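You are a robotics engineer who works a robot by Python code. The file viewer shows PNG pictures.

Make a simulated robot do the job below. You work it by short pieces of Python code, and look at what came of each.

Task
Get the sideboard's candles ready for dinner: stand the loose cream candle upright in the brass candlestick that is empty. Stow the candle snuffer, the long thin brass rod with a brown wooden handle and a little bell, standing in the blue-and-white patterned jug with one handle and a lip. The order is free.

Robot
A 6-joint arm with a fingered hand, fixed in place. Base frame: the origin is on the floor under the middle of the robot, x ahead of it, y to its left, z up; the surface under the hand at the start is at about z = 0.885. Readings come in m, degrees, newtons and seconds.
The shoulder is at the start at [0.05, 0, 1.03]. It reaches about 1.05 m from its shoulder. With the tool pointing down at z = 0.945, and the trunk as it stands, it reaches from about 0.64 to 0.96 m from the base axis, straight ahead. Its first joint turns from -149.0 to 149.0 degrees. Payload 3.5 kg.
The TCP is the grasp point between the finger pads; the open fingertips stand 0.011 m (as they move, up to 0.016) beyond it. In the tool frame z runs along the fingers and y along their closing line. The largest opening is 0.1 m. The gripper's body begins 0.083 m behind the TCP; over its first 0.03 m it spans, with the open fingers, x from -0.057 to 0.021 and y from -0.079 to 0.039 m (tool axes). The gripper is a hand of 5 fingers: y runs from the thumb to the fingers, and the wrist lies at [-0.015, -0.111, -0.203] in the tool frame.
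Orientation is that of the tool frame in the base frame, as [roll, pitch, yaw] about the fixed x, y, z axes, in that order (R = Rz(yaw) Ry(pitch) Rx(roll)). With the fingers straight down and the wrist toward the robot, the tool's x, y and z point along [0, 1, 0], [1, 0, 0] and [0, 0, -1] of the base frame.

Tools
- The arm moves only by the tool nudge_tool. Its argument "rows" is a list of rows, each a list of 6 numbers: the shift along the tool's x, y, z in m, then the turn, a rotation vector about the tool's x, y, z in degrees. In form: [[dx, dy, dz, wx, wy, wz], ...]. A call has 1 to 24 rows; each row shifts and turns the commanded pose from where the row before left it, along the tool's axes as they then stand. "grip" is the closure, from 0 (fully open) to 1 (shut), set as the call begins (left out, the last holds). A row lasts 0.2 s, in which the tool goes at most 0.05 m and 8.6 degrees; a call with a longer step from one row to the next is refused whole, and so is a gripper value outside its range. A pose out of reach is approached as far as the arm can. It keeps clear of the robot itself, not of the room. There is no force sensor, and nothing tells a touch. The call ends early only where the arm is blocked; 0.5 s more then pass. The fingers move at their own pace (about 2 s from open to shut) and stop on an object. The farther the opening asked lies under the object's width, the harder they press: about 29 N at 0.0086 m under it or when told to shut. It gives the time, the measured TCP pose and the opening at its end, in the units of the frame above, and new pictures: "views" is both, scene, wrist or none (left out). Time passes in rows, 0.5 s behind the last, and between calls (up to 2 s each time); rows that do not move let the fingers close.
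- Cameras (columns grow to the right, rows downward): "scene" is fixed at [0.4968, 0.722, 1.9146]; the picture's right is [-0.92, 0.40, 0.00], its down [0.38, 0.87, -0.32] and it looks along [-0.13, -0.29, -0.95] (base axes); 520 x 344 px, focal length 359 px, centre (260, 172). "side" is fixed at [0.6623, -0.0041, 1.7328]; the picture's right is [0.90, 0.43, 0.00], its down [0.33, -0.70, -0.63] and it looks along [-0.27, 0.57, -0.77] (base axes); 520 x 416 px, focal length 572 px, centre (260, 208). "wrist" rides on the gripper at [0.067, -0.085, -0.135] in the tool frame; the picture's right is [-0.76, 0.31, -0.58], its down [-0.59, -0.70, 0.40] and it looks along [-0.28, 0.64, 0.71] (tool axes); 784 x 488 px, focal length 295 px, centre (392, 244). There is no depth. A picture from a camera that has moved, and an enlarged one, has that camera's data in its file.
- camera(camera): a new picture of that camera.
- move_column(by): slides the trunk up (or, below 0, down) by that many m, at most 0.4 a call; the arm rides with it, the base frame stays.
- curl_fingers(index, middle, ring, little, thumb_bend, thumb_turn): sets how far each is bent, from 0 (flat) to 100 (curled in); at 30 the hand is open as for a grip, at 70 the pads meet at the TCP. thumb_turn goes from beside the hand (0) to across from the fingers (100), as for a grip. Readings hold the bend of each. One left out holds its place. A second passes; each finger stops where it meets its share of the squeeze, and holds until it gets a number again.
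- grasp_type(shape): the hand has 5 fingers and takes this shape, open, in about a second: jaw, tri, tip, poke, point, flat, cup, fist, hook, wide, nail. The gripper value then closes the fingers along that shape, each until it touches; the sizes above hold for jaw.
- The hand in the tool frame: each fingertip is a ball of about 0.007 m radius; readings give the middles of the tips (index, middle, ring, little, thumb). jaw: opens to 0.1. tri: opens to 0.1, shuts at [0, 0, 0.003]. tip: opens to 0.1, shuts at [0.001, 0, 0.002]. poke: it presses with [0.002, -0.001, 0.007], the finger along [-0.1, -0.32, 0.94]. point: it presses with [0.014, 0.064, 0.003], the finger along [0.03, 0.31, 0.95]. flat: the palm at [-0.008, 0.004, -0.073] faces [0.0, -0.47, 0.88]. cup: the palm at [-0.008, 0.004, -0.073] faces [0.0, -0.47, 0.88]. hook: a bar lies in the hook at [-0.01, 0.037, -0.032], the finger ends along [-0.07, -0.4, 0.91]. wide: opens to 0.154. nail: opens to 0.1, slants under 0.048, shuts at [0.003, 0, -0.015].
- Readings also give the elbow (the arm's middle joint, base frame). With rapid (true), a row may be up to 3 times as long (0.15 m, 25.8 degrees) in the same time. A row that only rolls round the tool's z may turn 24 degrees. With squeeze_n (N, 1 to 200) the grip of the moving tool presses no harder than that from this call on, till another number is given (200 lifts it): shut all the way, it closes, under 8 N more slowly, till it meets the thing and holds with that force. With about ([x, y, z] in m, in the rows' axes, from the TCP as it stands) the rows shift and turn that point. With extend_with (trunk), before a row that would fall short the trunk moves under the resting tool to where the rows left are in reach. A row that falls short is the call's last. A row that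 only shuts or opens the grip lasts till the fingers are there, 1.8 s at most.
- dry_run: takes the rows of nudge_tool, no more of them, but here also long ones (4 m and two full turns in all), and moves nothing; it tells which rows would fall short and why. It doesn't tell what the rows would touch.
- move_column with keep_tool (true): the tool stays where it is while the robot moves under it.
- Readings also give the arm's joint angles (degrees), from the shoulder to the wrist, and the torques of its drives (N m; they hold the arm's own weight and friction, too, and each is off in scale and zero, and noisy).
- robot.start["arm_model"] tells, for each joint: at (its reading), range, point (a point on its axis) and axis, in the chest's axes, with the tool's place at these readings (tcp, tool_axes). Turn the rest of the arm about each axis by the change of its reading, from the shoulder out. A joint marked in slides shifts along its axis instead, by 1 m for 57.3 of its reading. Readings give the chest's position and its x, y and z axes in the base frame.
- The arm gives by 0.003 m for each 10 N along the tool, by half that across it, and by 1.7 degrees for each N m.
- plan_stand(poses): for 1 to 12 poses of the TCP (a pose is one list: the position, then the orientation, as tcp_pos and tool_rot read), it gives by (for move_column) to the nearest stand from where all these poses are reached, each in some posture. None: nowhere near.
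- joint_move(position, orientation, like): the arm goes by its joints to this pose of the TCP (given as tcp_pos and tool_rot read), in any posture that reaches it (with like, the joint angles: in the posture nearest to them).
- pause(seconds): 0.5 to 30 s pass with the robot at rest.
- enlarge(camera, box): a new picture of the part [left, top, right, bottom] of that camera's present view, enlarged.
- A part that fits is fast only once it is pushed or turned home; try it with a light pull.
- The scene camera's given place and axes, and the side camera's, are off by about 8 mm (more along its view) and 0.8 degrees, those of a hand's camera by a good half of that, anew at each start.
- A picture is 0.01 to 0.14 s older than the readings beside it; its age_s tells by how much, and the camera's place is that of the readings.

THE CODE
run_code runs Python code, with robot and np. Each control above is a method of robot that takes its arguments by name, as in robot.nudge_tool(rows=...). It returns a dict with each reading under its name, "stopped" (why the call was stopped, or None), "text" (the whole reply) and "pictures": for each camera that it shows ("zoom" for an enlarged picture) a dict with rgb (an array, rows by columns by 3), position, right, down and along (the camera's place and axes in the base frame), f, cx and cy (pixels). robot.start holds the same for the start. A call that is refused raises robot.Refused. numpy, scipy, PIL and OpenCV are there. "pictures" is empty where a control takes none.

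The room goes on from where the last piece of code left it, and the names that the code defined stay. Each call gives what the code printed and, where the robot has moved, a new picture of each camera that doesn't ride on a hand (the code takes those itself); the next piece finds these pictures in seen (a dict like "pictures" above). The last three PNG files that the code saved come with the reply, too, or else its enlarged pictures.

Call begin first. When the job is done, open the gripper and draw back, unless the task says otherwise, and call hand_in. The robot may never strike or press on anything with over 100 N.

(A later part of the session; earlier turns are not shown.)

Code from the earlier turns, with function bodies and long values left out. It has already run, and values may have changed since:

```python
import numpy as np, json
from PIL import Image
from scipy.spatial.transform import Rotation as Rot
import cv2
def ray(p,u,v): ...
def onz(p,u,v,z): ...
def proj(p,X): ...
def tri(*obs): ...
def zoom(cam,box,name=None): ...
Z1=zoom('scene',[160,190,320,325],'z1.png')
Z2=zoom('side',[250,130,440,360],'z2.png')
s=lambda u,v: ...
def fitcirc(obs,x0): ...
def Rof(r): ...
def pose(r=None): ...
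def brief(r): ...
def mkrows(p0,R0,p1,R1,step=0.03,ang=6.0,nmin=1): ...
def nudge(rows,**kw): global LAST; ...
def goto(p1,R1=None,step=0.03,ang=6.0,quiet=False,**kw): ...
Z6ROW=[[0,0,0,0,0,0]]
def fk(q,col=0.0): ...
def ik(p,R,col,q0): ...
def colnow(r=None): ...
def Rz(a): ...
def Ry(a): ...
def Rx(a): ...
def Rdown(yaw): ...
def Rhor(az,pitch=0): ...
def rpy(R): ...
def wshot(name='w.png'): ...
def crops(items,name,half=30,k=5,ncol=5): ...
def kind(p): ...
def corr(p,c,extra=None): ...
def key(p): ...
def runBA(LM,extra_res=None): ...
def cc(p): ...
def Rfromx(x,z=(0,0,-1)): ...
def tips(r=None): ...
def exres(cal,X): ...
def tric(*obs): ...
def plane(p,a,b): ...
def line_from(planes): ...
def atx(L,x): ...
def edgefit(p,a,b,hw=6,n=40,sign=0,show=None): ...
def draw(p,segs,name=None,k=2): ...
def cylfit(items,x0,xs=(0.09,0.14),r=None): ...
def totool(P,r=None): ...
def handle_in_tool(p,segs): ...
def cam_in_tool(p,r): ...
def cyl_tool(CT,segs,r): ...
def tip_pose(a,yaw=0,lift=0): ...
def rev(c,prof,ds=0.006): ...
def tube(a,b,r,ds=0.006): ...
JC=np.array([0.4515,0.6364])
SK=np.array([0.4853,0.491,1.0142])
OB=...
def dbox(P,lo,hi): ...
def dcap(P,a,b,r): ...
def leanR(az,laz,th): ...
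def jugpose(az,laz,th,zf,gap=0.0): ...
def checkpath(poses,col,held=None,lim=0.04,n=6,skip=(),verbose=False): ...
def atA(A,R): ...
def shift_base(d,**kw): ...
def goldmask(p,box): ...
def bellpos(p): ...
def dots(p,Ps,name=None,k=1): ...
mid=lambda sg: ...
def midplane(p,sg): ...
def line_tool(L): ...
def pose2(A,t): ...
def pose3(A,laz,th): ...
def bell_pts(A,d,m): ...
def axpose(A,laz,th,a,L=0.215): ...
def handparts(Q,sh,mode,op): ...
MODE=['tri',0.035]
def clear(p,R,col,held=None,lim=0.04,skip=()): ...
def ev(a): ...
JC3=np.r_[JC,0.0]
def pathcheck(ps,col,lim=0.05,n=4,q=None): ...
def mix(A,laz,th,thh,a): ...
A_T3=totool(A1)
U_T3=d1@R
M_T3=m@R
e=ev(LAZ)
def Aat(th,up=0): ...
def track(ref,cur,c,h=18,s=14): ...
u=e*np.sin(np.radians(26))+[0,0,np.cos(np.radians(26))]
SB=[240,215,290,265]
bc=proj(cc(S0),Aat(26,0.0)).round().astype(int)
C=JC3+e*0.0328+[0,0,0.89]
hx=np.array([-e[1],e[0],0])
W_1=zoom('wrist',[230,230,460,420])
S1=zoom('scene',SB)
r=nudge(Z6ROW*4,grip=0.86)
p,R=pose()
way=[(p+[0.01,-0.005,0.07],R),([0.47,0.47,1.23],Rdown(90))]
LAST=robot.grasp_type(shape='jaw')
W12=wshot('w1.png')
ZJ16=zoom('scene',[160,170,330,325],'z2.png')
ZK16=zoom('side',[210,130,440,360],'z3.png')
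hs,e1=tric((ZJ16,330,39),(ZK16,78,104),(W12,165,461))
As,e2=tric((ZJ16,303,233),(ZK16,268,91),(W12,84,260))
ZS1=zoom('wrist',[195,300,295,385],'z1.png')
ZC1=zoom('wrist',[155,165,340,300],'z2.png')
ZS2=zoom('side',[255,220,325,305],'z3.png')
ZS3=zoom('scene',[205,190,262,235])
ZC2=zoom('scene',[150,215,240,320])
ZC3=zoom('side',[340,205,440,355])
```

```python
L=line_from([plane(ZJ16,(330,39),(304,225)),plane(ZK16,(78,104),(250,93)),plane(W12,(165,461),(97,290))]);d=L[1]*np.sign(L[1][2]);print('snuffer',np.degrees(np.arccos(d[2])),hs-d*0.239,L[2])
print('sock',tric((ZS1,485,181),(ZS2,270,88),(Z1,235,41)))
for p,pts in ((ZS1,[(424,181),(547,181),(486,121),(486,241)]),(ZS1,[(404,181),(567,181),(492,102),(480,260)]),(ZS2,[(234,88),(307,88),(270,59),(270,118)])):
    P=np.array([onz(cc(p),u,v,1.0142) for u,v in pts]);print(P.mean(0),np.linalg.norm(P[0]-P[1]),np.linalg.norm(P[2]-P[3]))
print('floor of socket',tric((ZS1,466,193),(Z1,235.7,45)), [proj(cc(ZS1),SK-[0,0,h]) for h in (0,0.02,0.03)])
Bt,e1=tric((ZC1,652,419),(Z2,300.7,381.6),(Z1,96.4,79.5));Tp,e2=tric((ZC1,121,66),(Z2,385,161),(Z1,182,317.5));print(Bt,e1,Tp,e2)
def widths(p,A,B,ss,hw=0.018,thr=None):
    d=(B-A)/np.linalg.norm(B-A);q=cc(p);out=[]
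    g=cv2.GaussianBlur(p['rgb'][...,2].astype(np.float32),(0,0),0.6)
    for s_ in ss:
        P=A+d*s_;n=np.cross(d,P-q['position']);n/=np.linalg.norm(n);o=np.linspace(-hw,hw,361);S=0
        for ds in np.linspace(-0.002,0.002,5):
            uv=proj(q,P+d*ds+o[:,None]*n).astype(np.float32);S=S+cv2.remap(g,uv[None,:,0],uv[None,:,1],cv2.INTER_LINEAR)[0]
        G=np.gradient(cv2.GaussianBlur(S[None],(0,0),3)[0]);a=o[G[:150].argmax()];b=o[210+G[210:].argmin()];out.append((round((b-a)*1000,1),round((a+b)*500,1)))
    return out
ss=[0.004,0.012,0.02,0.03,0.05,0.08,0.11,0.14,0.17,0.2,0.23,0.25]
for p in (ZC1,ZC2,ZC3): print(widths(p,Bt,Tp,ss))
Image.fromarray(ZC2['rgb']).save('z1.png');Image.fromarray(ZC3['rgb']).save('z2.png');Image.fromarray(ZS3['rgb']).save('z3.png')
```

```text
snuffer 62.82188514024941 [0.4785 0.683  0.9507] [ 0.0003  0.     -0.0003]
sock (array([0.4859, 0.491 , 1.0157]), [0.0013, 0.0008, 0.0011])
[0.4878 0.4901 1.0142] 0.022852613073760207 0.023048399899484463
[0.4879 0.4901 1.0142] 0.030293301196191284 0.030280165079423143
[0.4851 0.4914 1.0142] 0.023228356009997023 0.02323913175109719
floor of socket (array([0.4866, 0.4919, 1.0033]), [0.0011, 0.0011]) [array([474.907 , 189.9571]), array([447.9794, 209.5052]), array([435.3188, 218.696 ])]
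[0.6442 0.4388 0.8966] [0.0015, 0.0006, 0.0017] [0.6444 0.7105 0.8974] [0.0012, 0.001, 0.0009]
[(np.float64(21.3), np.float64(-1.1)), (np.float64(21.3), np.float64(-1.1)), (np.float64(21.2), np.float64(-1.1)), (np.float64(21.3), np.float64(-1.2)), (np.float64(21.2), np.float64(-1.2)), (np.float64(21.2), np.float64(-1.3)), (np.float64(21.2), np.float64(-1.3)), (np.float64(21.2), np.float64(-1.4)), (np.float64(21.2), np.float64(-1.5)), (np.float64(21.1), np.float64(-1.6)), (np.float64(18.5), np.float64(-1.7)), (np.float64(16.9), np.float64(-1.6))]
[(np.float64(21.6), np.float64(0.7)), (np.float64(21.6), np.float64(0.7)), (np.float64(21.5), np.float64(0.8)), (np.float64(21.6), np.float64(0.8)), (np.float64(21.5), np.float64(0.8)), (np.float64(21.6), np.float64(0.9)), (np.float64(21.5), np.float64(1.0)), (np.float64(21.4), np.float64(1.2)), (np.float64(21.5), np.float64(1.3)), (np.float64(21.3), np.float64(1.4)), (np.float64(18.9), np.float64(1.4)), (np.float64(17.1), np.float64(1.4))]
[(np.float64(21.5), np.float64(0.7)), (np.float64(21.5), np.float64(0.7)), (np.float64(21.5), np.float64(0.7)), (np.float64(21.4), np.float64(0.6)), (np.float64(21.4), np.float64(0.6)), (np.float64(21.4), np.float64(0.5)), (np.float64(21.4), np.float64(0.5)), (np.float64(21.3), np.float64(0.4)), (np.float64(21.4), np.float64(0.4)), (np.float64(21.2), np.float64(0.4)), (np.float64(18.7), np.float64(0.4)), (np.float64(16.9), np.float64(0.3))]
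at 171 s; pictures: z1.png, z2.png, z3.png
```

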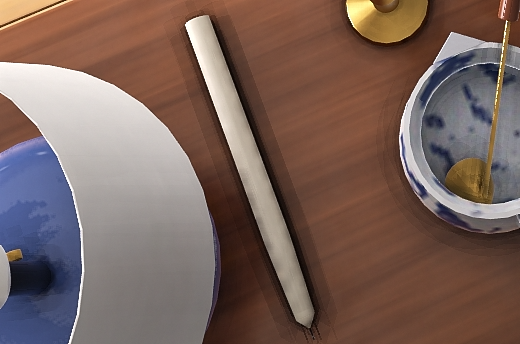

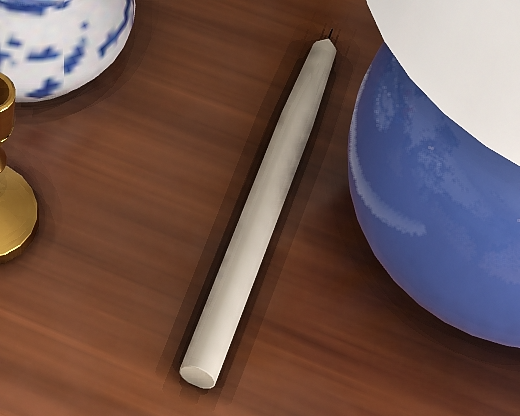

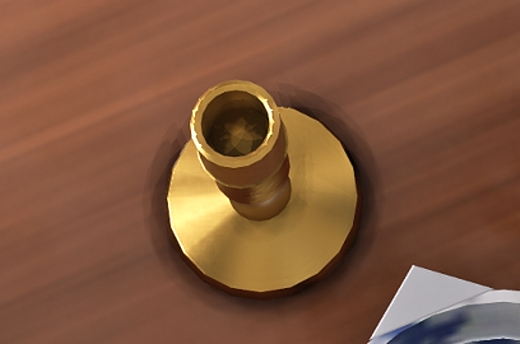

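```python
ZM3=zoom('wrist',[0,215,260,488],'z1.png')
ZN3=zoom('scene',[235,180,300,285],'z2.png')
he=hs.copy();dH=d.copy();Ae=he-dH*0.239
laz0=np.degrees(np.arctan2(dH[1],dH[0]));th0=np.degrees(np.arccos(dH[2]));print(laz0,th0)
dn=np.array([0,0,-1.]);dn=dn-dH*(dn@dH);dn/=np.linalg.norm(dn);sd=np.cross(dH,dn);print(dH,dn,sd)
ims=[]
for a in (20,35,50):
    m=dn*np.cos(np.radians(a))+sd*np.sin(np.radians(a));B=bell_pts(Ae,dH,m);print(a,m,B[:,2].min())
    c=proj(cc(ZM3),Ae).astype(int)*3;c2=proj(cc(ZK16),Ae).astype(int)*5
    ims.append(np.vstack([dots(ZM3,B,k=3)[c[1]-100:c[1]+200,c[0]-100:c[0]+300],dots(ZK16,B,k=5)[c2[1]-100:c2[1]+250,c2[0]-250:c2[0]+150]]))
Image.fromarray(np.hstack(ims)).save('c.png')
```

```text
-122.86156050898117 62.82188514024941
[-0.4827 -0.7472  0.4568] [-0.2478 -0.3837 -0.8896] [ 0.84   -0.5426  0.    ]
20 [ 0.0544 -0.5461 -0.8359] 0.9127685176652662
35 [ 0.2788 -0.6255 -0.7287] 0.9137624023883998
50 [ 0.4842 -0.6623 -0.5718] 0.916282129103239
at 171 s; pictures: z1.png, z2.png, c.png
```

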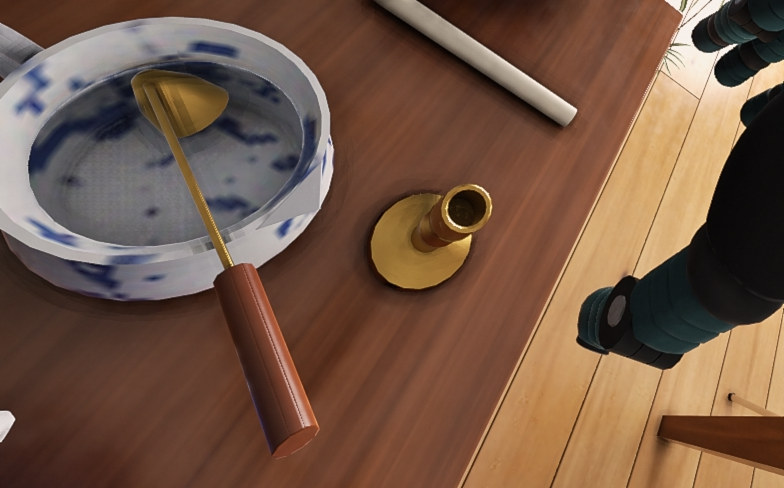

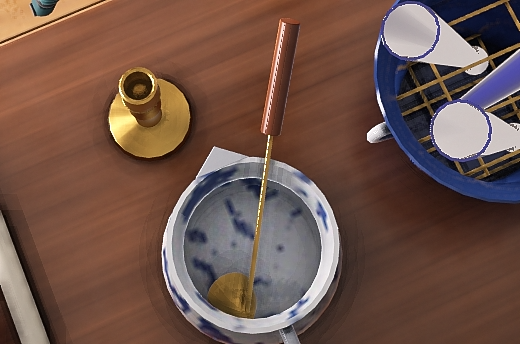

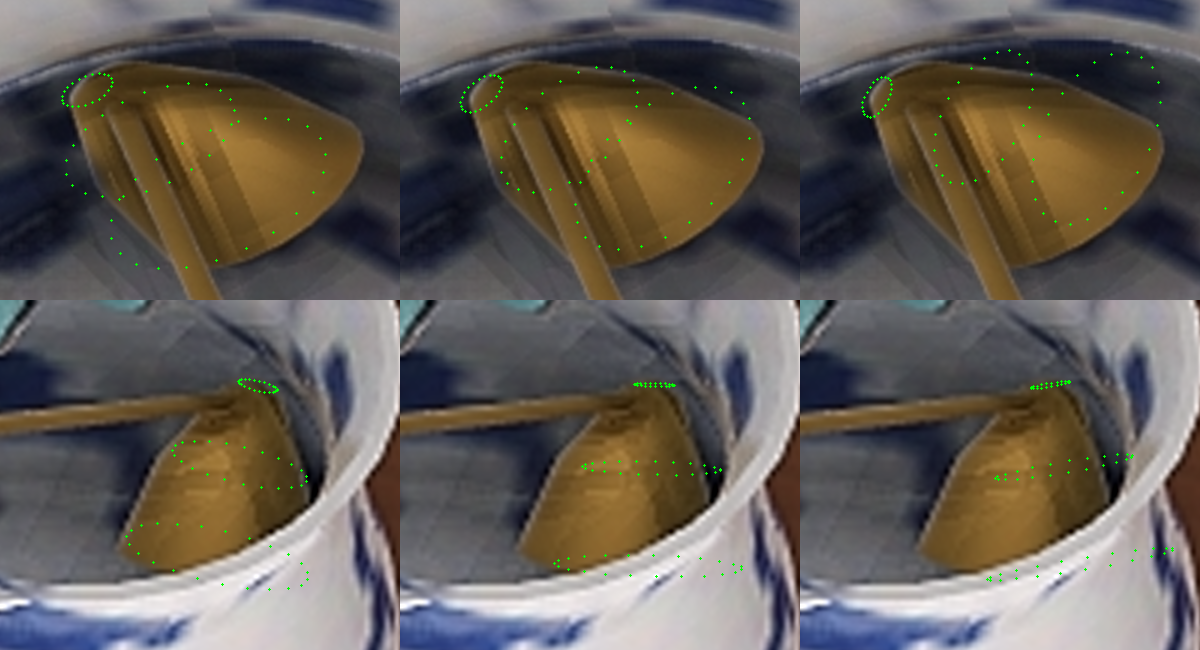

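```python
def bell2(A,d,m):
    s_=np.cross(m,d);a=np.linspace(0,2*np.pi,24)
    return np.vstack([A+m*h+r*(np.cos(a)[:,None]*d+np.sin(a)[:,None]*s_) for h,r in ((0.036,0.020),(0.015,0.0145),(-0.002,0.004))])
m=dn*np.cos(np.radians(30))+sd*np.sin(np.radians(30));B=bell2(Ae+dH*0.003,dH,m);rr=np.linalg.norm(B[:,:2]-JC,axis=1);print('now',rr.max(),B[rr.argmax(),2])
def target(laz,th,rho,zf=0.8865):
    e=ev(laz);t=np.radians(th);u=e*np.sin(t)+[0,0,np.cos(t)];dn_=e*np.cos(t)-np.array([0,0,np.sin(t)]);s_=np.cross(u,dn_)
    m=dn_*np.cos(np.radians(rho))+s_*np.sin(np.radians(rho));B=bell2(np.zeros(3),u,m);zA=zf-B[:,2].min()
    rA=0.056-0.002/np.cos(t)-(1.002-zA)*np.tan(t);A=JC3+e*rA+[0,0,zA];B=B+A;rr=np.linalg.norm(B[:,:2]-JC,axis=1)
    return A,u,m,rr.max(),B[rr.argmax(),2]
for rho in (110,135,160,180):
    for th in (30,34,38,42): print(rho,th,[np.round(x,4) for x in target(-123,th,rho)[3:]],target(-123,th,rho)[0])
OB.pop('snuf',None);MODE[:]=['tri',0.035]
for a0 in (-33,-15,0,15):
    aF=a0+105;RT=axpose(Ae,laz0,50,a0)[1];PT_=he-dH*0.023-RT[:,2]*0.0035
    AF=target(-123,36,135)[0]
    ps=[(PT_-RT[:,2]*0.09,RT),(PT_,RT),mix(Ae+[-0.005,-0.008,-0.005],laz0,40,30,a0),mix((0.462,0.655,0.93),laz0,18,12,a0),mix(JC3+[0,0,0.925],0,0,0,a0+30),mix(JC3+[0,0,0.925],0,0,0,aF),mix(AF,-123,36,30,aF),(mix(AF,-123,36,30,aF)[0]+[-0.01,-0.02,0.06],mix(AF,-123,36,30,aF)[1])]
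    for col in (-0.08,):
        print(a0,col);pathcheck(ps,col)
```

```text
now 0.05965324898129673 0.9228982249945935
110 30 [np.float64(0.045), np.float64(0.8986)] [0.4543 0.6408 0.9   ]
110 34 [np.float64(0.0534), np.float64(0.8998)] [0.4601 0.6497 0.8991]
110 38 [np.float64(0.0633), np.float64(0.9011)] [0.4664 0.6594 0.8984]
110 42 [np.float64(0.075), np.float64(0.9024)] [0.4736 0.6704 0.8977]
135 30 [np.float64(0.0487), np.float64(0.8985)] [0.456  0.6433 0.8948]
135 34 [np.float64(0.0589), np.float64(0.9002)] [0.462  0.6526 0.8939]
135 38 [np.float64(0.0704), np.float64(0.8977)] [0.4688 0.663  0.893 ]
135 42 [np.float64(0.0834), np.float64(0.8993)] [0.4764 0.6747 0.8921]
160 30 [np.float64(0.0507), np.float64(0.8946)] [0.4568 0.6445 0.8922]
160 34 [np.float64(0.0621), np.float64(0.8962)] [0.4631 0.6543 0.8909]
160 38 [np.float64(0.0736), np.float64(0.8989)] [0.4697 0.6644 0.8909]
160 42 [np.float64(0.0864), np.float64(0.8994)] [0.477  0.6756 0.8908]
180 30 [np.float64(0.0513), np.float64(0.8923)] [0.457  0.6449 0.8914]
180 34 [np.float64(0.0623), np.float64(0.8946)] [0.4631 0.6543 0.8909]
180 38 [np.float64(0.074), np.float64(0.8974)] [0.4697 0.6644 0.8909]
180 42 [np.float64(0.0869), np.float64(0.9001)] [0.477  0.6757 0.8908]
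-33 -0.08
qmin [ -75.  115.    0.    0.  -50. -110.  -24.] qmax [-52. 125.   0.  18.  16. -53. 116.]
{'thumb-fluteA': 6, 'palm-fluteA': 25, 'fing-bowl': 43, 'thumb-bowl': 35, 'fore-fluteA': 13, 'cam-fluteA': 40, 'fing-fluteA': 37, 'wrist-fluteA': 50}
-15 -0.08
qmin [ -75.  114.    0.   -2.  -53. -100.  -47.] qmax [-49. 124.   0.  17.  30. -61. 103.]
{'thumb-bowl': 34, 'thumb-fluteA': 11, 'palm-fluteA': 25, 'fore-fluteA': 20, 'cam-fluteA': 38, 'fing-bowl': 50, 'fore-bowl': 50, 'fing-fluteA': 36}
0 -0.08
qmin [-73. 113.   0.  -3. -53. -95. -63.] qmax [-47. 124.   0.  18.  37. -58.  92.]
{'thumb-bowl': 35, 'thumb-fluteA': 15, 'palm-fluteA': 25, 'fore-fluteA': 27, 'cam-fluteA': 41, 'fing-fluteA': 27}
15 -0.08
qmin [ -70.  112.    0.   -5.  -51. -102.  -77.] qmax [-46. 124.   0.  20.  41. -47.  78.]
{'thumb-bowl': 39, 'palm-fluteA': 26, 'thumb-fluteA': 22, 'fore-fluteA': 34, 'cam-fluteA': 45, 'fing-fluteA': 18, 'fing-fluteB': 48}
at 171 s; pictures: none, as the robot has not moved
```

```python
a0=15;aF=120
RT=axpose(Ae,laz0,52,a0)[1];PT_=he-dH*0.023-RT[:,2]*0.0035-RT[:,1]*0.001
q=np.array(LAST['joint angles'])
for col in (-0.15,-0.2,-0.25,-0.3):
    print(col,ik(PT_-RT[:,2]*0.07,RT,col,q).round(1),ik(PT_,RT,col,q).round(1),ik(*mix(Ae+[-0.005,-0.008,-0.005],laz0,40,30,a0),col,q).round(1),ik(*mix((0.462,0.655,0.93),laz0,18,12,a0),col,q).round(1))
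OB['snuf']=tube(hs+(Ae-hs)*0.45,hs,0.008,0.004)
pathcheck([pose(),([0.42,0.46,1.2],axpose(Ae,laz0,25,a0)[1])],colnow())
pathcheck([([0.42,0.46,1.2],axpose(Ae,laz0,25,a0)[1]),([0.38,0.46,1.15],axpose(Ae,laz0,40,a0)[1])],-0.12)
pathcheck([([0.38,0.46,1.15],axpose(Ae,laz0,40,a0)[1]),(PT_-RT[:,2]*0.045,RT)],-0.25)
```

```text
-0.15 [-69.6 127.4   0.   -2.5 -44.7 -56.9  66.6] [-67.9 119.    0.   -1.3 -47.6 -50.   73. ] [-66.  127.1   0.    6.9 -32.9 -73.3  51.7] [-64.4 127.1   0.   14.  -28.5 -88.8  42.7]
-0.2 [-69.6 132.3   0.   -0.7 -42.7 -60.4  62.7] [-67.9 124.2   0.    0.2 -44.6 -53.6  68.2] [-66.  130.7   0.    8.7 -32.4 -76.3  49.7] [-64.4 130.1   0.   15.8 -28.5 -91.5  41.2]
-0.25 [-69.6 136.5   0.    1.3 -41.2 -63.5  59.5] [-67.9 128.8   0.    1.9 -42.4 -56.9  64.3] [-66.  133.9   0.   10.6 -32.  -79.1  47.9] [-64.4 132.9   0.   17.7 -28.5 -93.9  39.9]
-0.3 [-69.6 140.2   0.    3.5 -40.1 -66.3  56.9] [-67.9 132.9   0.    3.8 -40.8 -60.   61.2] [-66.  136.9   0.   12.7 -31.7 -81.6  46.3] [-64.4 135.5   0.   19.6 -28.6 -96.2  38.7]
qmin [ -57.  126.    0.    2.  -31. -101.   43.] qmax [-56. 127.   0.  11. -25. -74.  44.]
{}
qmin [-63. 133.   0.   1. -32. -83.  39.] qmax [-57. 136.   0.   7. -24. -68.  51.]
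{}
qmin [-69. 134.   0.   1. -41. -76.  46.] qmax [-63. 142.   0.   6. -30. -61.  61.]
{'thumb-snuf': 17, 'fing-snuf': 20, 'thumb-bowl': 50}
at 171 s; pictures: none, as the robot has not moved
```

```python
LAST=robot.grasp_type(shape='tri');r=nudge(Z6ROW*2,grip=0.64)
goto([0.42,0.46,1.2],axpose(Ae,laz0,25,a0)[1],step=0.02,ang=4)
LAST=robot.move_column(by=-0.12,keep_tool=True);brief(LAST)
goto([0.38,0.46,1.15],axpose(Ae,laz0,40,a0)[1],step=0.02,ang=4)
LAST=robot.move_column(by=-0.05);brief(LAST)
LAST=robot.move_column(by=-0.045,keep_tool=True);brief(LAST)
pathcheck([pose(),(PT_-RT[:,2]*0.045,RT),(PT_,RT)],colnow())
goto(PT_-RT[:,2]*0.045,RT,step=0.012,ang=3)
ZD29=zoom('wrist',[270,230,460,400],'z1.png')
ZJ17=zoom('scene',[225,140,325,240],'z2.png')
ZK17=zoom('side',[170,130,300,250],'z3.png')
print(totool(he),proj(cc(ZD29),he),proj(cc(ZJ17),he))
```

```text
t 176.0 pos [0.4188, 0.4619, 1.1998] rot [161.0, -16.2, 107.7] open 0.0362 q [-57.3, 127.0, 0.0, 2.4, -25.0, -74.6, 43.0] trunk [-0.528, 0.182] stopped None
t 179.1 pos [0.4192, 0.4587, 1.2012] rot [161.1, -16.2, 107.7] open 0.0362 q [-57.3, 136.3, 0.0, 7.1, -24.1, -83.1, 39.1] trunk [-0.408, 0.302] stopped None
t 180.3 pos [0.3777, 0.4593, 1.15] rot [148.1, -25.7, 112.6] open 0.0362 q [-62.5, 132.6, 0.0, 0.9, -31.2, -67.6, 51.2] trunk [-0.408, 0.302] stopped None
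t 181.5 pos [0.3786, 0.4595, 1.0996] rot [148.2, -25.6, 112.6] open 0.0362 q [-62.5, 132.2, 0.0, 0.7, -31.2, -67.4, 51.3] trunk [-0.358, 0.352] stopped None
t 182.9 pos [0.3782, 0.4593, 1.0998] rot [148.2, -25.6, 112.6] open 0.0362 q [-62.5, 136.0, 0.0, 2.6, -30.5, -70.6, 49.3] trunk [-0.313, 0.397] stopped None
qmin [-69. 125.   0.   0. -44. -71.  49.] qmax [-63. 136.   0.   3. -31. -54.  67.]
{'thumb-snuf': 4, 'fing-snuf': 7, 'thumb-bowl': 38}
t 184.7 pos [0.3544, 0.491, 1.0783] rot [136.8, -31.8, 118.0] open 0.0362 q [-68.6, 130.5, 0.0, 0.2, -42.1, -58.8, 63.3] trunk [-0.313, 0.397] stopped None
[-0.0031 -0.0033  0.0239] [379.3762 255.665 ] [264.571  161.9866]
at 185 s; pictures: scene, side, z1.png, z2.png, z3.png
```

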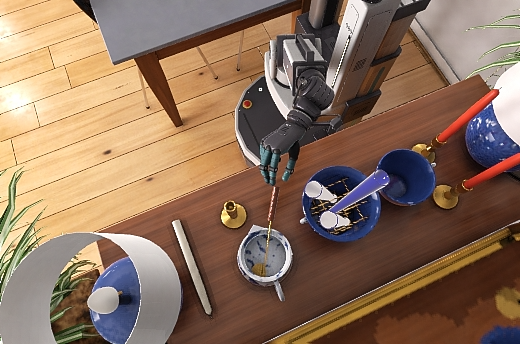

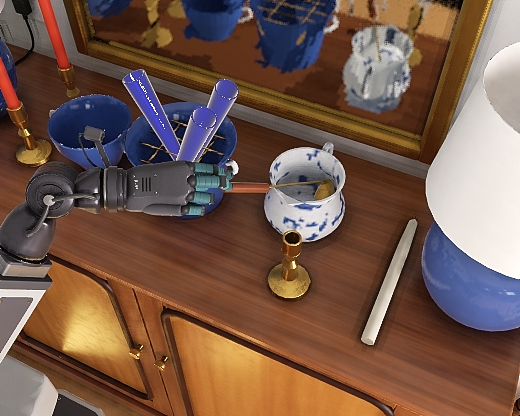

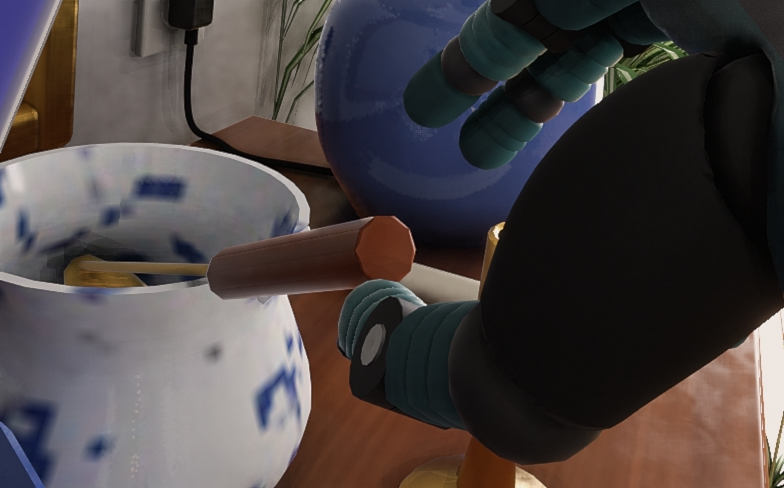

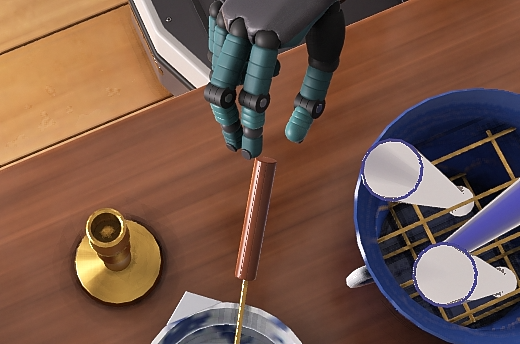

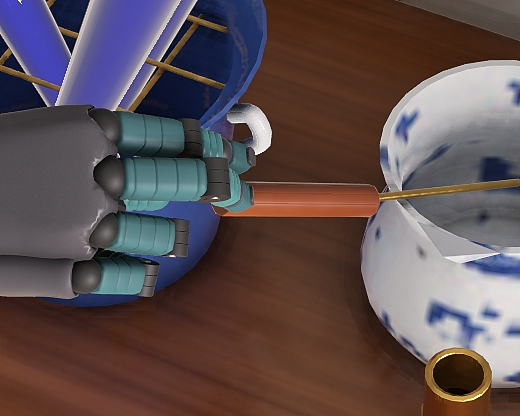

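```python
h2,e1=tric((ZD29,385,249),(ZJ17,266,160));j2,e2=tric((ZD29,217,274),(ZJ17,246,277),(ZK17,375,200));print(totool(h2),e1,totool(j2),e2)
ht=totool(h2);dt=totool(j2)-ht;dt/=np.linalg.norm(dt);g=ht+dt*0.024-np.array([0,0.001,0.0035]);print(g,dt)
LAST=robot.move_column(by=-0.015,keep_tool=True);brief(LAST)
r=nudge([[*map(float,g/6),0,0,0]]*6);brief(r)
ZD30=zoom('wrist',[270,230,460,400],'z1.png')
ZJ18=zoom('scene',[225,150,325,250],'z2.png')
ZK18=zoom('side',[180,130,310,250],'z3.png')
```

```text
[-0.0022 -0.0028  0.0215] [0.0006, 0.0006] [0.0052 0.0074 0.1127] [0.0018, 0.0019, 0.002]
[-0.0003 -0.0012  0.0418] [0.08   0.1105 0.9907]
t 185.7 pos [0.3526, 0.4902, 1.079] rot [136.8, -31.7, 117.9] open 0.0362 q [-68.6, 132.0, 0.0, 0.7, -41.5, -59.9, 62.1] trunk [-0.298, 0.412] stopped None
t 187.9 pos [0.3699, 0.5185, 1.0521] rot [136.8, -31.7, 117.9] open 0.0362 q [-67.8, 127.2, 0.0, 1.2, -42.8, -56.0, 65.4] trunk [-0.298, 0.412] stopped None
at 188 s; pictures: scene, side, z1.png, z2.png, z3.png
```

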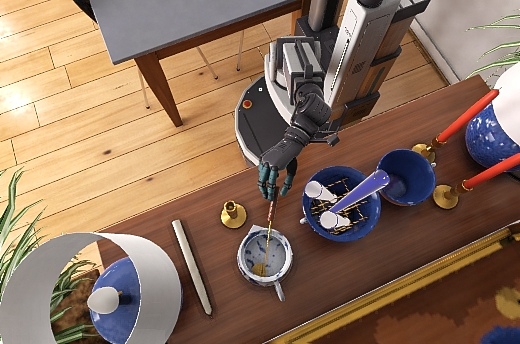

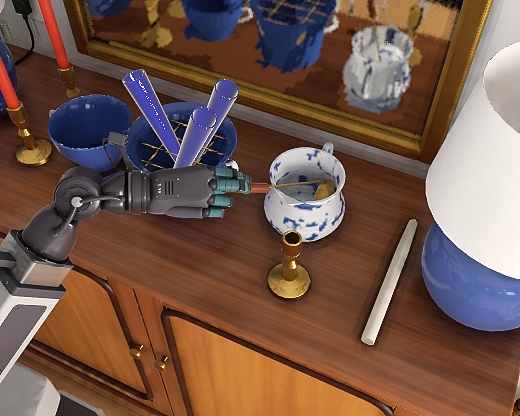

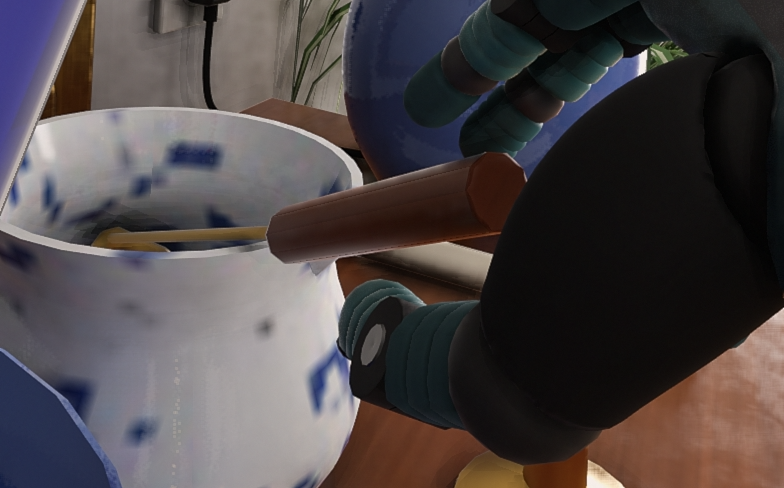

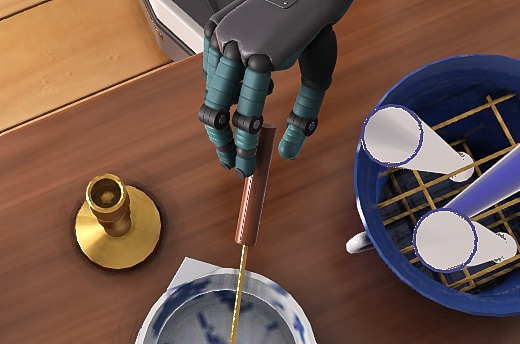

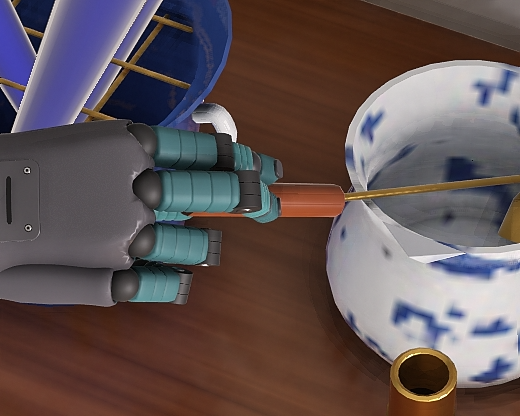

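```python
r=nudge(Z6ROW*2,grip=0.78)
r=nudge(Z6ROW*5,grip=0.97,squeeze_n=10);print(r['opening'],r['bend'],r['fingertips'])
LAST=robot.pause(seconds=2);print(LAST['opening'],LAST['fingertips'])
ZD31=zoom('wrist',[230,200,460,400],'z0.png')
p,R=pose();Lg=np.linalg.norm(p-Ae);print(Lg)
OB.pop('snuf',None);MODE[:]=['tri',0.012]
way=[mix(Ae+[-0.002,-0.003,-0.004],laz0,52,43,a0),mix(Ae+[-0.006,-0.009,-0.012],laz0,38,30,a0)]
pathcheck([pose()]+way,colnow())
for p_,R_ in way: goto(p_,R_,step=0.01,ang=2)
print(LAST['fingertips'])
ZD32=zoom('wrist',[230,200,460,400],'z1.png')
ZJ19=zoom('scene',[215,170,325,285],'z2.png')
```

```text
0.0093 [67.0, 67.0, 99.0, 100.0, 66.0, 100.0] [[0.0085, 0.0095, 0.0032], [-0.0091, 0.0103, 0.0047], [-0.0229, -0.0189, -0.0491], [-0.0309, -0.0179, -0.0595], [0.0014, -0.0129, 0.0035]]
0.0091 [[0.0085, 0.0095, 0.0032], [-0.0091, 0.0103, 0.0047], [-0.0222, -0.0191, -0.0553], [-0.0317, -0.0171, -0.0626], [0.0001, -0.013, 0.0029]]
0.22184204558559925
qmin [-68. 127.   0.   1. -43. -78.  49.] qmax [-66. 132.   0.  10. -32. -56.  65.]
{'thumb-bowl': 46, 'thumb-fluteA': 26, 'palm-fluteA': 33, 'fore-fluteA': 35, 'cam-fluteA': 48}
t 194.7 pos [0.3828, 0.5332, 1.0836] rot [145.3, -27.4, 113.7] open 0.0088 q [-66.7, 130.7, 0.0, 4.7, -36.5, -65.2, 56.9] trunk [-0.298, 0.412] stopped None
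t 196.4 pos [0.3972, 0.5596, 1.1121] rot [156.9, -19.8, 109.1] open 0.0087 q [-65.7, 132.5, 0.0, 9.9, -31.7, -77.7, 48.7] trunk [-0.298, 0.412] stopped None
[[0.009, 0.0088, 0.0024], [-0.0091, 0.0103, 0.0047], [-0.0222, -0.0191, -0.0553], [-0.0317, -0.0171, -0.0626], [-0.0003, -0.0134, 0.0021]]
at 196 s; pictures: scene, side, z0.png, z1.png, z2.png
```

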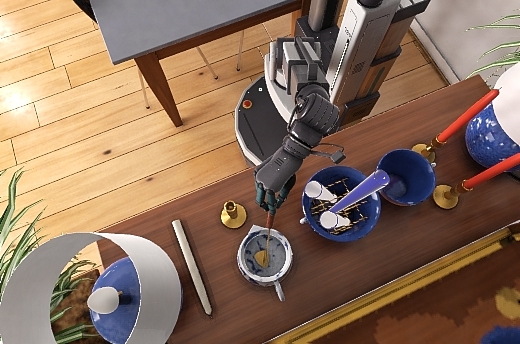

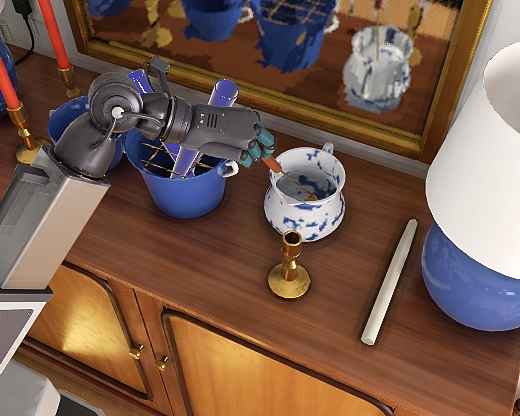

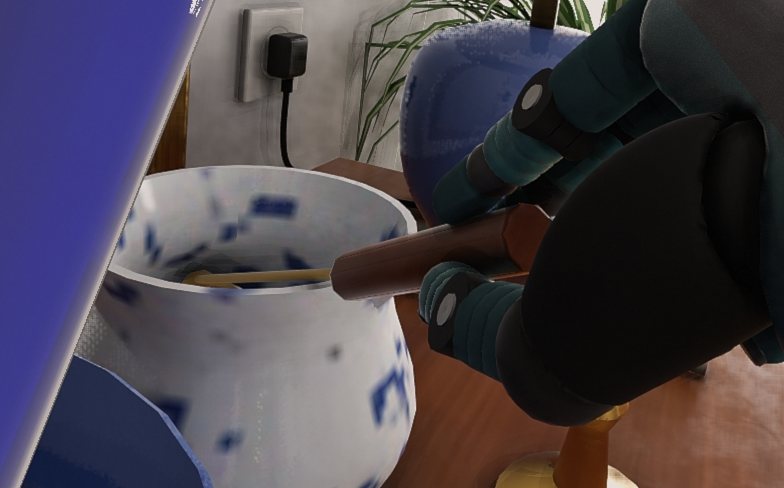

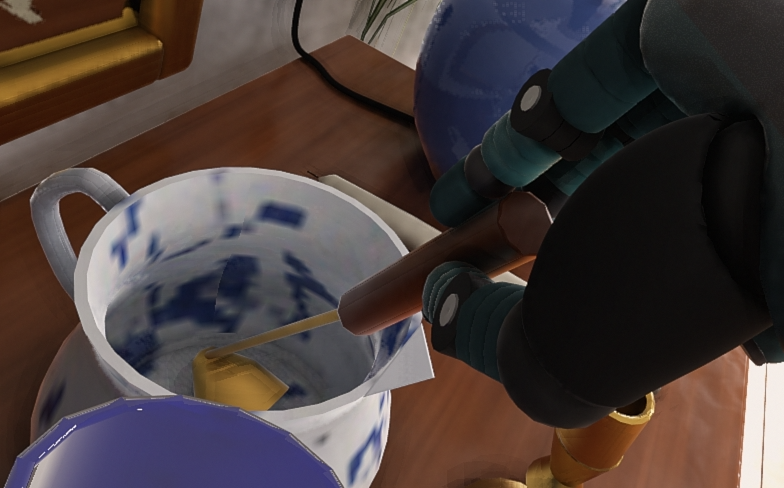

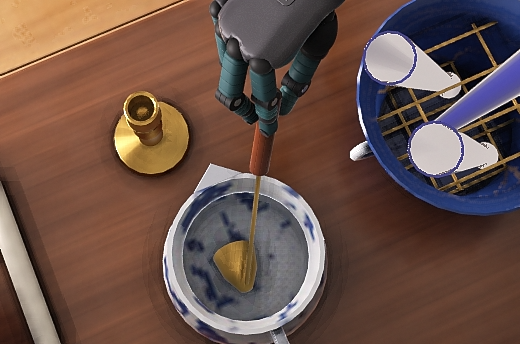

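```python
def inhand(A,maz):
    global A_T3,U_T3,M_T3
    p,R=pose();d1=(p+R@np.array([0,0.001,0.003])-A);L=np.linalg.norm(d1);d1/=L
    Q=Rot.align_vectors([d1],[[0,0,1]])[0].as_matrix();m=Q@ev(maz)
    A_T3=totool(A);U_T3=d1@R;M_T3=m@R;print('L',L,'U',U_T3,'lean',np.degrees(np.arccos(d1[2])),np.degrees(np.arctan2(d1[1],d1[0])));return d1,m
def pose4(A,laz,th,maz):
    e=ev(laz);Q=Rot.from_rotvec(np.array([-e[1],e[0],0])*np.radians(th)).as_matrix();u=Q[:,2];mm=Q@ev(maz)
    Rn=np.stack([u,mm,np.cross(u,mm)],1)@np.stack([U_T3,M_T3,np.cross(U_T3,M_T3)],1).T
    return np.array(A)-Rn@A_T3,Rn
A1,e1=tric((ZD32,208,354),(ZJ19,247,289));print(A1,e1)
d1,m=inhand(A1,-88)
way=[pose4(A1+[0,-0.003,0.002],-123,15,-88),pose4(JC3+[0,0.002,0.922],0,0,-70),pose4(JC3+[0,0,0.922],0,0,-30),pose4(JC3+[0,0,0.922],0,0,12)]
pathcheck([pose()]+way,-0.03)
LAST=robot.move_column(by=0.2,keep_tool=True);brief(LAST)
for p_,R_ in way: goto(p_,R_,step=0.01,ang=4)
print(LAST['fingertips'])
ZD33=zoom('wrist',[230,230,460,420],'z1.png')
ZJ20=zoom('scene',[215,205,315,300],'z2.png')
ZK20=zoom('side',[250,100,370,230],'z3.png')
```

```text
[0.4601 0.6596 0.9283] [0.001, 0.001]
L 0.21546489407472688 U [-0.0338 -0.0283 -0.999 ] lean 32.57338786896196 -121.83087545172096
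qmin [-66. 116.   0.   3. -35. -97. -57.] qmax [-50. 118.   0.  18.  31. -65.  58.]
{'palm-fluteA': 47, 'thumb-fluteA': 30, 'fore-fluteA': 39}
t 199.8 pos [0.397, 0.5588, 1.1126] rot [156.6, -19.9, 109.1] open 0.0089 q [-65.8, 116.7, 0.0, 3.3, -34.9, -64.3, 58.0] trunk [-0.498, 0.212] stopped None
t 201.6 pos [0.4291, 0.6095, 1.1424] rot [170.5, -7.8, 105.6] open 0.0089 q [-64.5, 118.6, 0.0, 10.9, -29.4, -81.1, 46.8] trunk [-0.498, 0.212] stopped None
t 203.4 pos [0.4508, 0.6373, 1.1395] rot [-178.4, 1.9, 123.5] open 0.0131 q [-60.8, 118.0, 0.0, 14.9, -16.9, -86.5, 23.1] trunk [-0.498, 0.212] stopped None
t 205.8 pos [0.4516, 0.6373, 1.141] rot [-178.4, 2.0, 162.5] open 0.0104 q [-54.5, 118.1, 0.0, 14.9, 8.9, -83.7, -16.9] trunk [-0.498, 0.212] stopped None
t 208.4 pos [0.452, 0.6328, 1.1406] rot [-178.6, 1.8, -155.0] open 0.0104 q [-49.8, 116.2, 0.0, 17.5, 31.4, -96.7, -56.6] trunk [-0.498, 0.212] stopped None
[[0.0077, 0.0099, 0.0026], [-0.0092, 0.0116, 0.0031], [-0.0222, -0.0191, -0.0553], [-0.0317, -0.0171, -0.0626], [-0.0007, -0.0127, 0.0024]]
at 208 s; pictures: scene, side, z1.png, z2.png, z3.png
```

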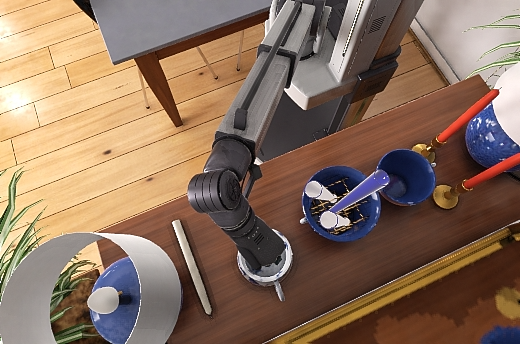

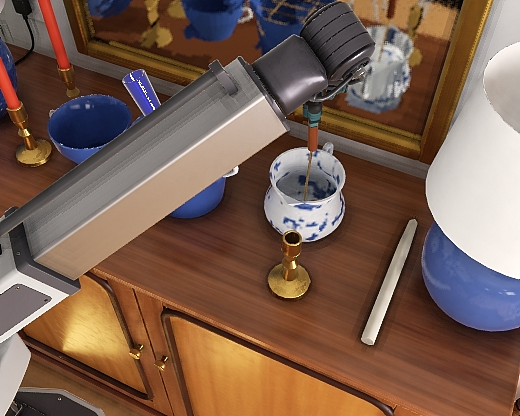

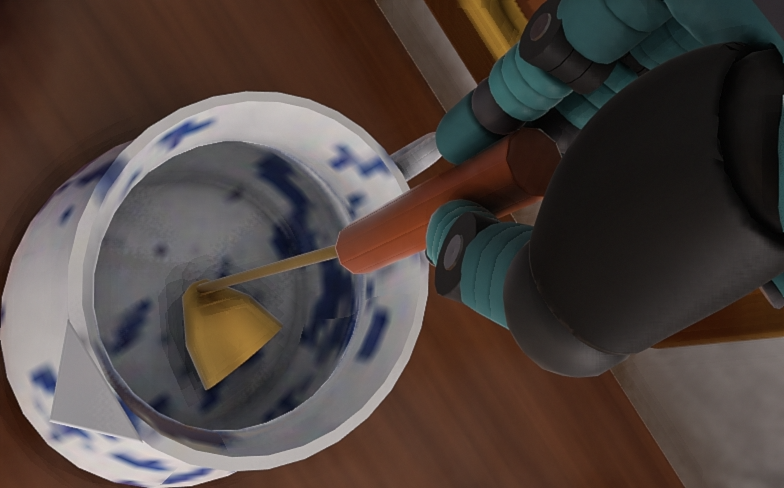

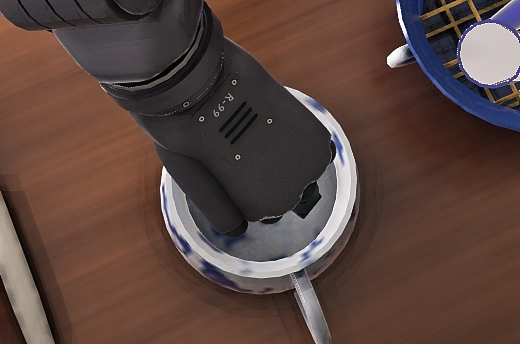

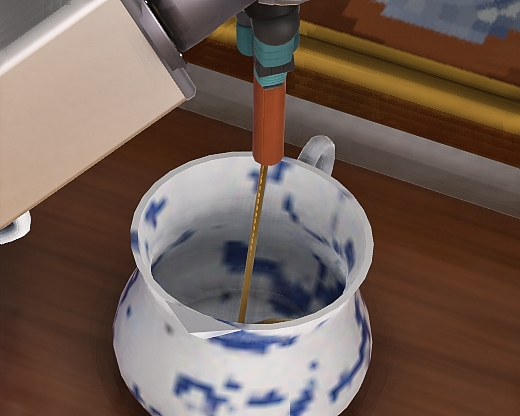

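```python
n,c=plane(ZK20,(264,166),(241,322));o,dd=ray(cc(ZD33),199,289);A1=o+dd*(c-n@o)/(n@dd);print(A1)
p,R=pose();G=p+R@np.array([0,0.001,0.003])
ts=np.linspace(0.3,0.5,2001);Ls=np.linalg.norm(o+ts[:,None]*dd-G,axis=1);A2=o+dd*ts[np.abs(Ls-0.2125).argmin()];print(A2)
d1,m=inhand(A1,12)
ims=[]
for maz in (0,12,24):
    m=Rot.align_vectors([d1],[[0,0,1]])[0].as_matrix()@ev(maz);ims.append(dots(ZD33,bell2(A1,d1,m),k=3)[800:1200,500:900])
Image.fromarray(np.hstack(ims)).save('c.png')
```

```text
[0.4501 0.637  0.9225]
[0.4499 0.6362 0.9251]
L 0.21515198461020815 U [-0.0315 -0.0413 -0.9986] lean 0.969825451291339 -64.70964506692724
at 208 s; pictures: c.png
```

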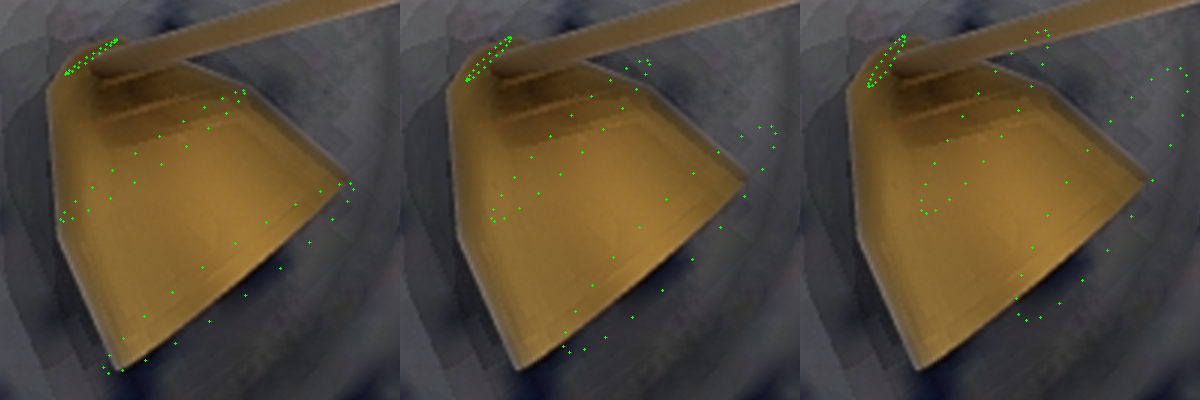

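```python
d1,m=inhand(A1-d1*0.003,-1)
LAZ=-118;MAZ=LAZ+135;e=ev(LAZ)
AF,uF,mF,rmax,_=target(LAZ,33,135,zf=0.889);print(AF,rmax)
way=[pose4(JC3+[0.001,0.003,0.918],LAZ,8,MAZ-8),pose4((JC3+[0,0,0.912])*0.5+AF*0.5+[0,0,0.006],LAZ,20,MAZ),pose4(AF-e*0.003+[0,0,0.005],LAZ,32,MAZ)]
for (p_,R_) in way:
    B=bell2(p_+R_@A_T3,R_@U_T3,R_@M_T3);print(p_,B[:,2].min(),np.linalg.norm(B[:,:2]-JC,axis=1).max())
ret=(way[-1][0]+uF*0.05+[0.005,0,0.01],way[-1][1])
for col in (-0.03,-0.1,-0.15): pathcheck([pose()]+way+[ret],col)
```

```text
L 0.2181519846102082 U [-0.0315 -0.0413 -0.9986] lean 0.969825451291339 -64.70964506692705
[0.4585 0.6495 0.8966] 0.05467381531281497
[0.4385 0.6115 1.137 ] 0.9010916449018466 0.04379444278637319
[0.42   0.5755 1.118 ] 0.8997299516513567 0.04818681751776934
[0.4054 0.548  1.089 ] 0.8937792839154629 0.057630633909772175
qmin [-50. 115.   0.   7.  31. -97. -91.] qmax [-44. 120.   0.  17.  44. -82. -56.]
{'fing-fluteA': 32, 'palm-fluteA': 41}
qmin [ -50.  120.    0.    9.   32. -100.  -87.] qmax [-44. 126.   0.  19.  44. -86. -54.]
{'fing-fluteA': 32, 'palm-fluteA': 41}
qmin [ -50.  123.    0.   10.   32. -103.  -85.] qmax [-44. 129.   0.  21.  44. -88. -53.]
{'fing-fluteA': 32, 'palm-fluteA': 41}
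at 208 s; pictures: none, as the robot has not moved
```

```python
for p_,R_ in way: goto(p_,R_,step=0.008,ang=2)
print(LAST['fingertips'],LAST['joint torques'])
W_0=zoom('wrist',[230,230,460,420],'z1.png');S0=zoom('scene',[225,200,310,290],'z2.png');K0=zoom('side',[240,120,360,250],'z3.png')
print(track(ZD33,W_0,(200,289)),track(ZD33,W_0,(345,250)))
```

```text
t 208.7 pos [0.452, 0.6327, 1.1408] rot [-178.6, 1.8, -155.0] open 0.0104 q [-49.8, 116.2, 0.0, 17.5, 31.4, -96.7, -56.5] trunk [-0.498, 0.212] stopped None
t 209.0 pos [0.452, 0.6327, 1.1408] rot [-178.6, 1.8, -155.1] open 0.0104 q [-49.8, 116.2, 0.0, 17.5, 31.4, -96.7, -56.5] trunk [-0.498, 0.212] stopped None
t 209.3 pos [0.452, 0.6327, 1.1408] rot [-178.6, 1.8, -155.1] open 0.0104 q [-49.8, 116.2, 0.0, 17.5, 31.4, -96.7, -56.5] trunk [-0.498, 0.212] stopped None
[[0.0077, 0.0099, 0.0026], [-0.0092, 0.0116, 0.0031], [-0.0222, -0.0191, -0.0553], [-0.0317, -0.0171, -0.0626], [-0.0007, -0.0127, 0.0024]] [1.27, 22.54, -0.06, 18.1, 0.65, 0.45, -0.05]
[1.2 0.7] [0.6 0.3]
at 209 s; pictures: scene, side, z1.png, z2.png, z3.png
```

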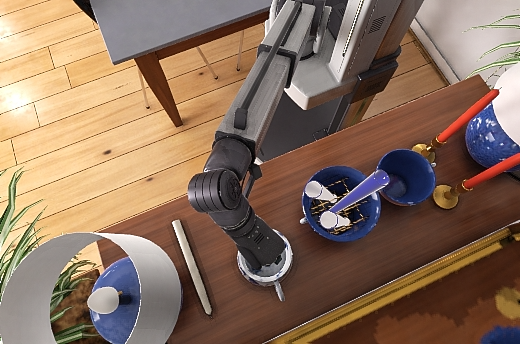

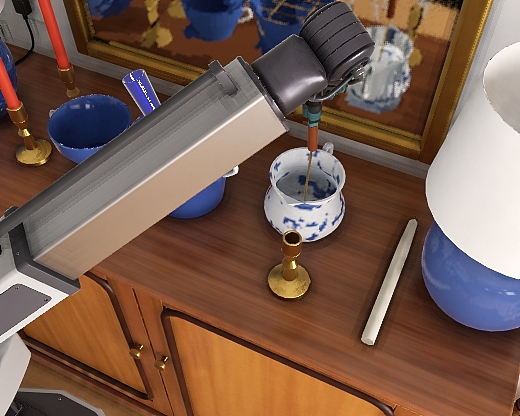

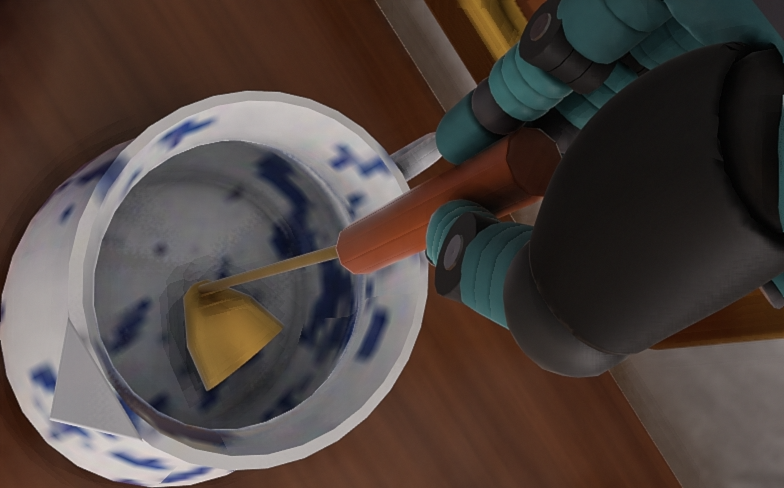

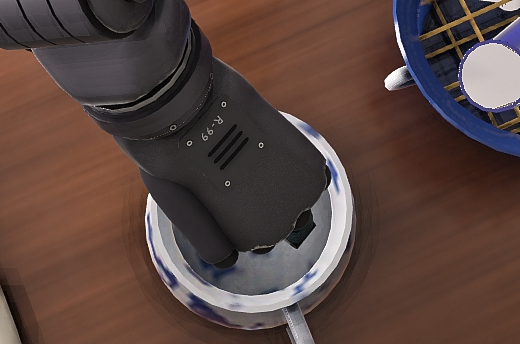

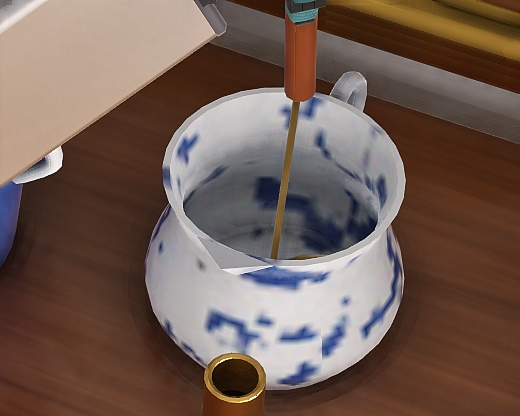

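```python
print(LAST['text'])
p,R=pose();rows=mkrows(p,R,*way[0],0.008,2);print(np.array(rows[0]),len(rows))
print(robot.dry_run(rows=rows)['text'])
```

```text
t: 209.3
tcp_pos: [0.452, 0.6327, 1.1408]
tool_rot: [-178.6, 1.8, -155.1]
opening: 0.0104
shape: tri
bend: [68.0, 68.0, 100.0, 100.0, 65.0, 100.0]
fingertips: [[0.0077, 0.0099, 0.0026], [-0.0092, 0.0116, 0.0031], [-0.0222, -0.0191, -0.0553], [-0.0317, -0.0171, -0.0626], [-0.0007, -0.0127, 0.0024]]
joint angles: [-49.8, 116.2, 0.0, 17.5, 31.4, -96.7, -56.5]
joint torques: [1.27, 22.54, -0.06, 18.1, 0.65, 0.45, -0.05]
elbow: [0.4453, 0.4716, 1.3027]
out of reach, approached as far as the arm can: row 1 (row 1: the arm would meet the robot's body; short by 0.006 m and 2.0 degrees)
joints allow a turn about the tool's z of: [140.0, 0.0]
trunk travel left (down, up): [-0.498, 0.212]
chest position: [-0.0004, 0.0018, 0.9998]
chest axes: [[1.0, 0.0, 0.0009], [0.0, 1.0, -0.002], [-0.0009, 0.002, 1.0]]
[ 0.003  -0.0019  0.0005 -0.514  -1.017  -1.3922] 7
would fall short: row 1, 2, 3, 4, 5, 6, 7 (row 1: the arm would meet the robot's body; short by 0.004 m and 2.0 degrees; the last pose is in reach with the trunk moved by 0.15 m; with extend_with the robot looks for a place from which the rows are in reach)
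fingertips at the last pose, as now bent (base frame): [[0.426, 0.616, 1.132], [0.439, 0.627, 1.135], [0.461, 0.604, 1.193], [0.466, 0.61, 1.203], [0.446, 0.603, 1.134]]
at 209 s; pictures: scene, side
```

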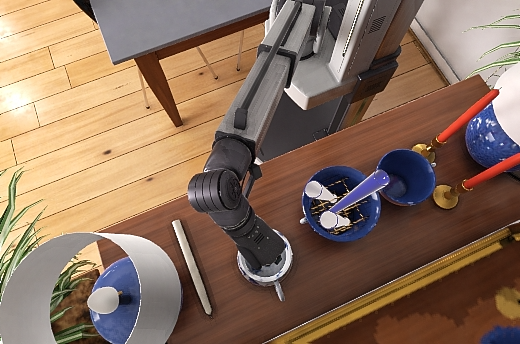

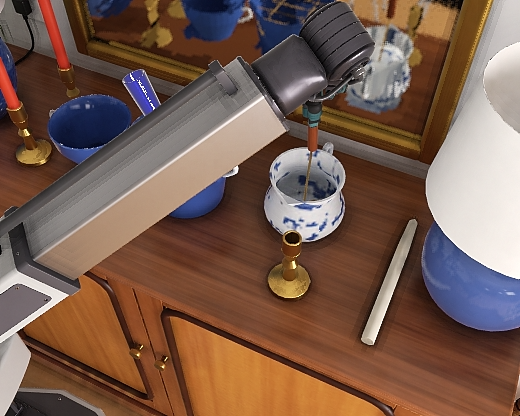

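```python
def nudge(rows,**kw):
    global LAST
    for i in range(0,len(rows),24):
        r=robot.nudge_tool(rows=rows[i:i+24],**kw); LAST=r
        if r['stopped'] or 'out of reach' in r['text']:
            print(r['text']); raise RuntimeError('move fell short')
    return r
def dry(way):
    p,R=pose();rows=[]
    for p1,R1 in way:
        rows+=mkrows(p,R,np.array(p1,float),R1,0.08,12);p,R=np.array(p1,float),R1
    t=robot.dry_run(rows=rows[:24])['text'];print(len(rows),t.split('fingertips')[0]);return t
LAST=robot.move_column(by=0.18,keep_tool=True);brief(LAST)
dry(way+[ret]);pathcheck([pose()]+way+[ret],colnow())
```

```text
t 212.7 pos [0.4521, 0.6331, 1.1406] rot [-178.6, 1.8, -155.1] open 0.0102 q [-49.8, 103.1, 0.0, 14.0, 31.3, -85.5, -63.3] trunk [-0.678, 0.032] stopped None
7 every row is in reach

qmin [ -50.   97.    0.    3.   31.  -85. -104.] qmax [-44. 103.   0.  14.  47. -69. -63.]
{'fing-fluteA': 32, 'palm-fluteA': 41}
at 213 s; pictures: scene, side
```

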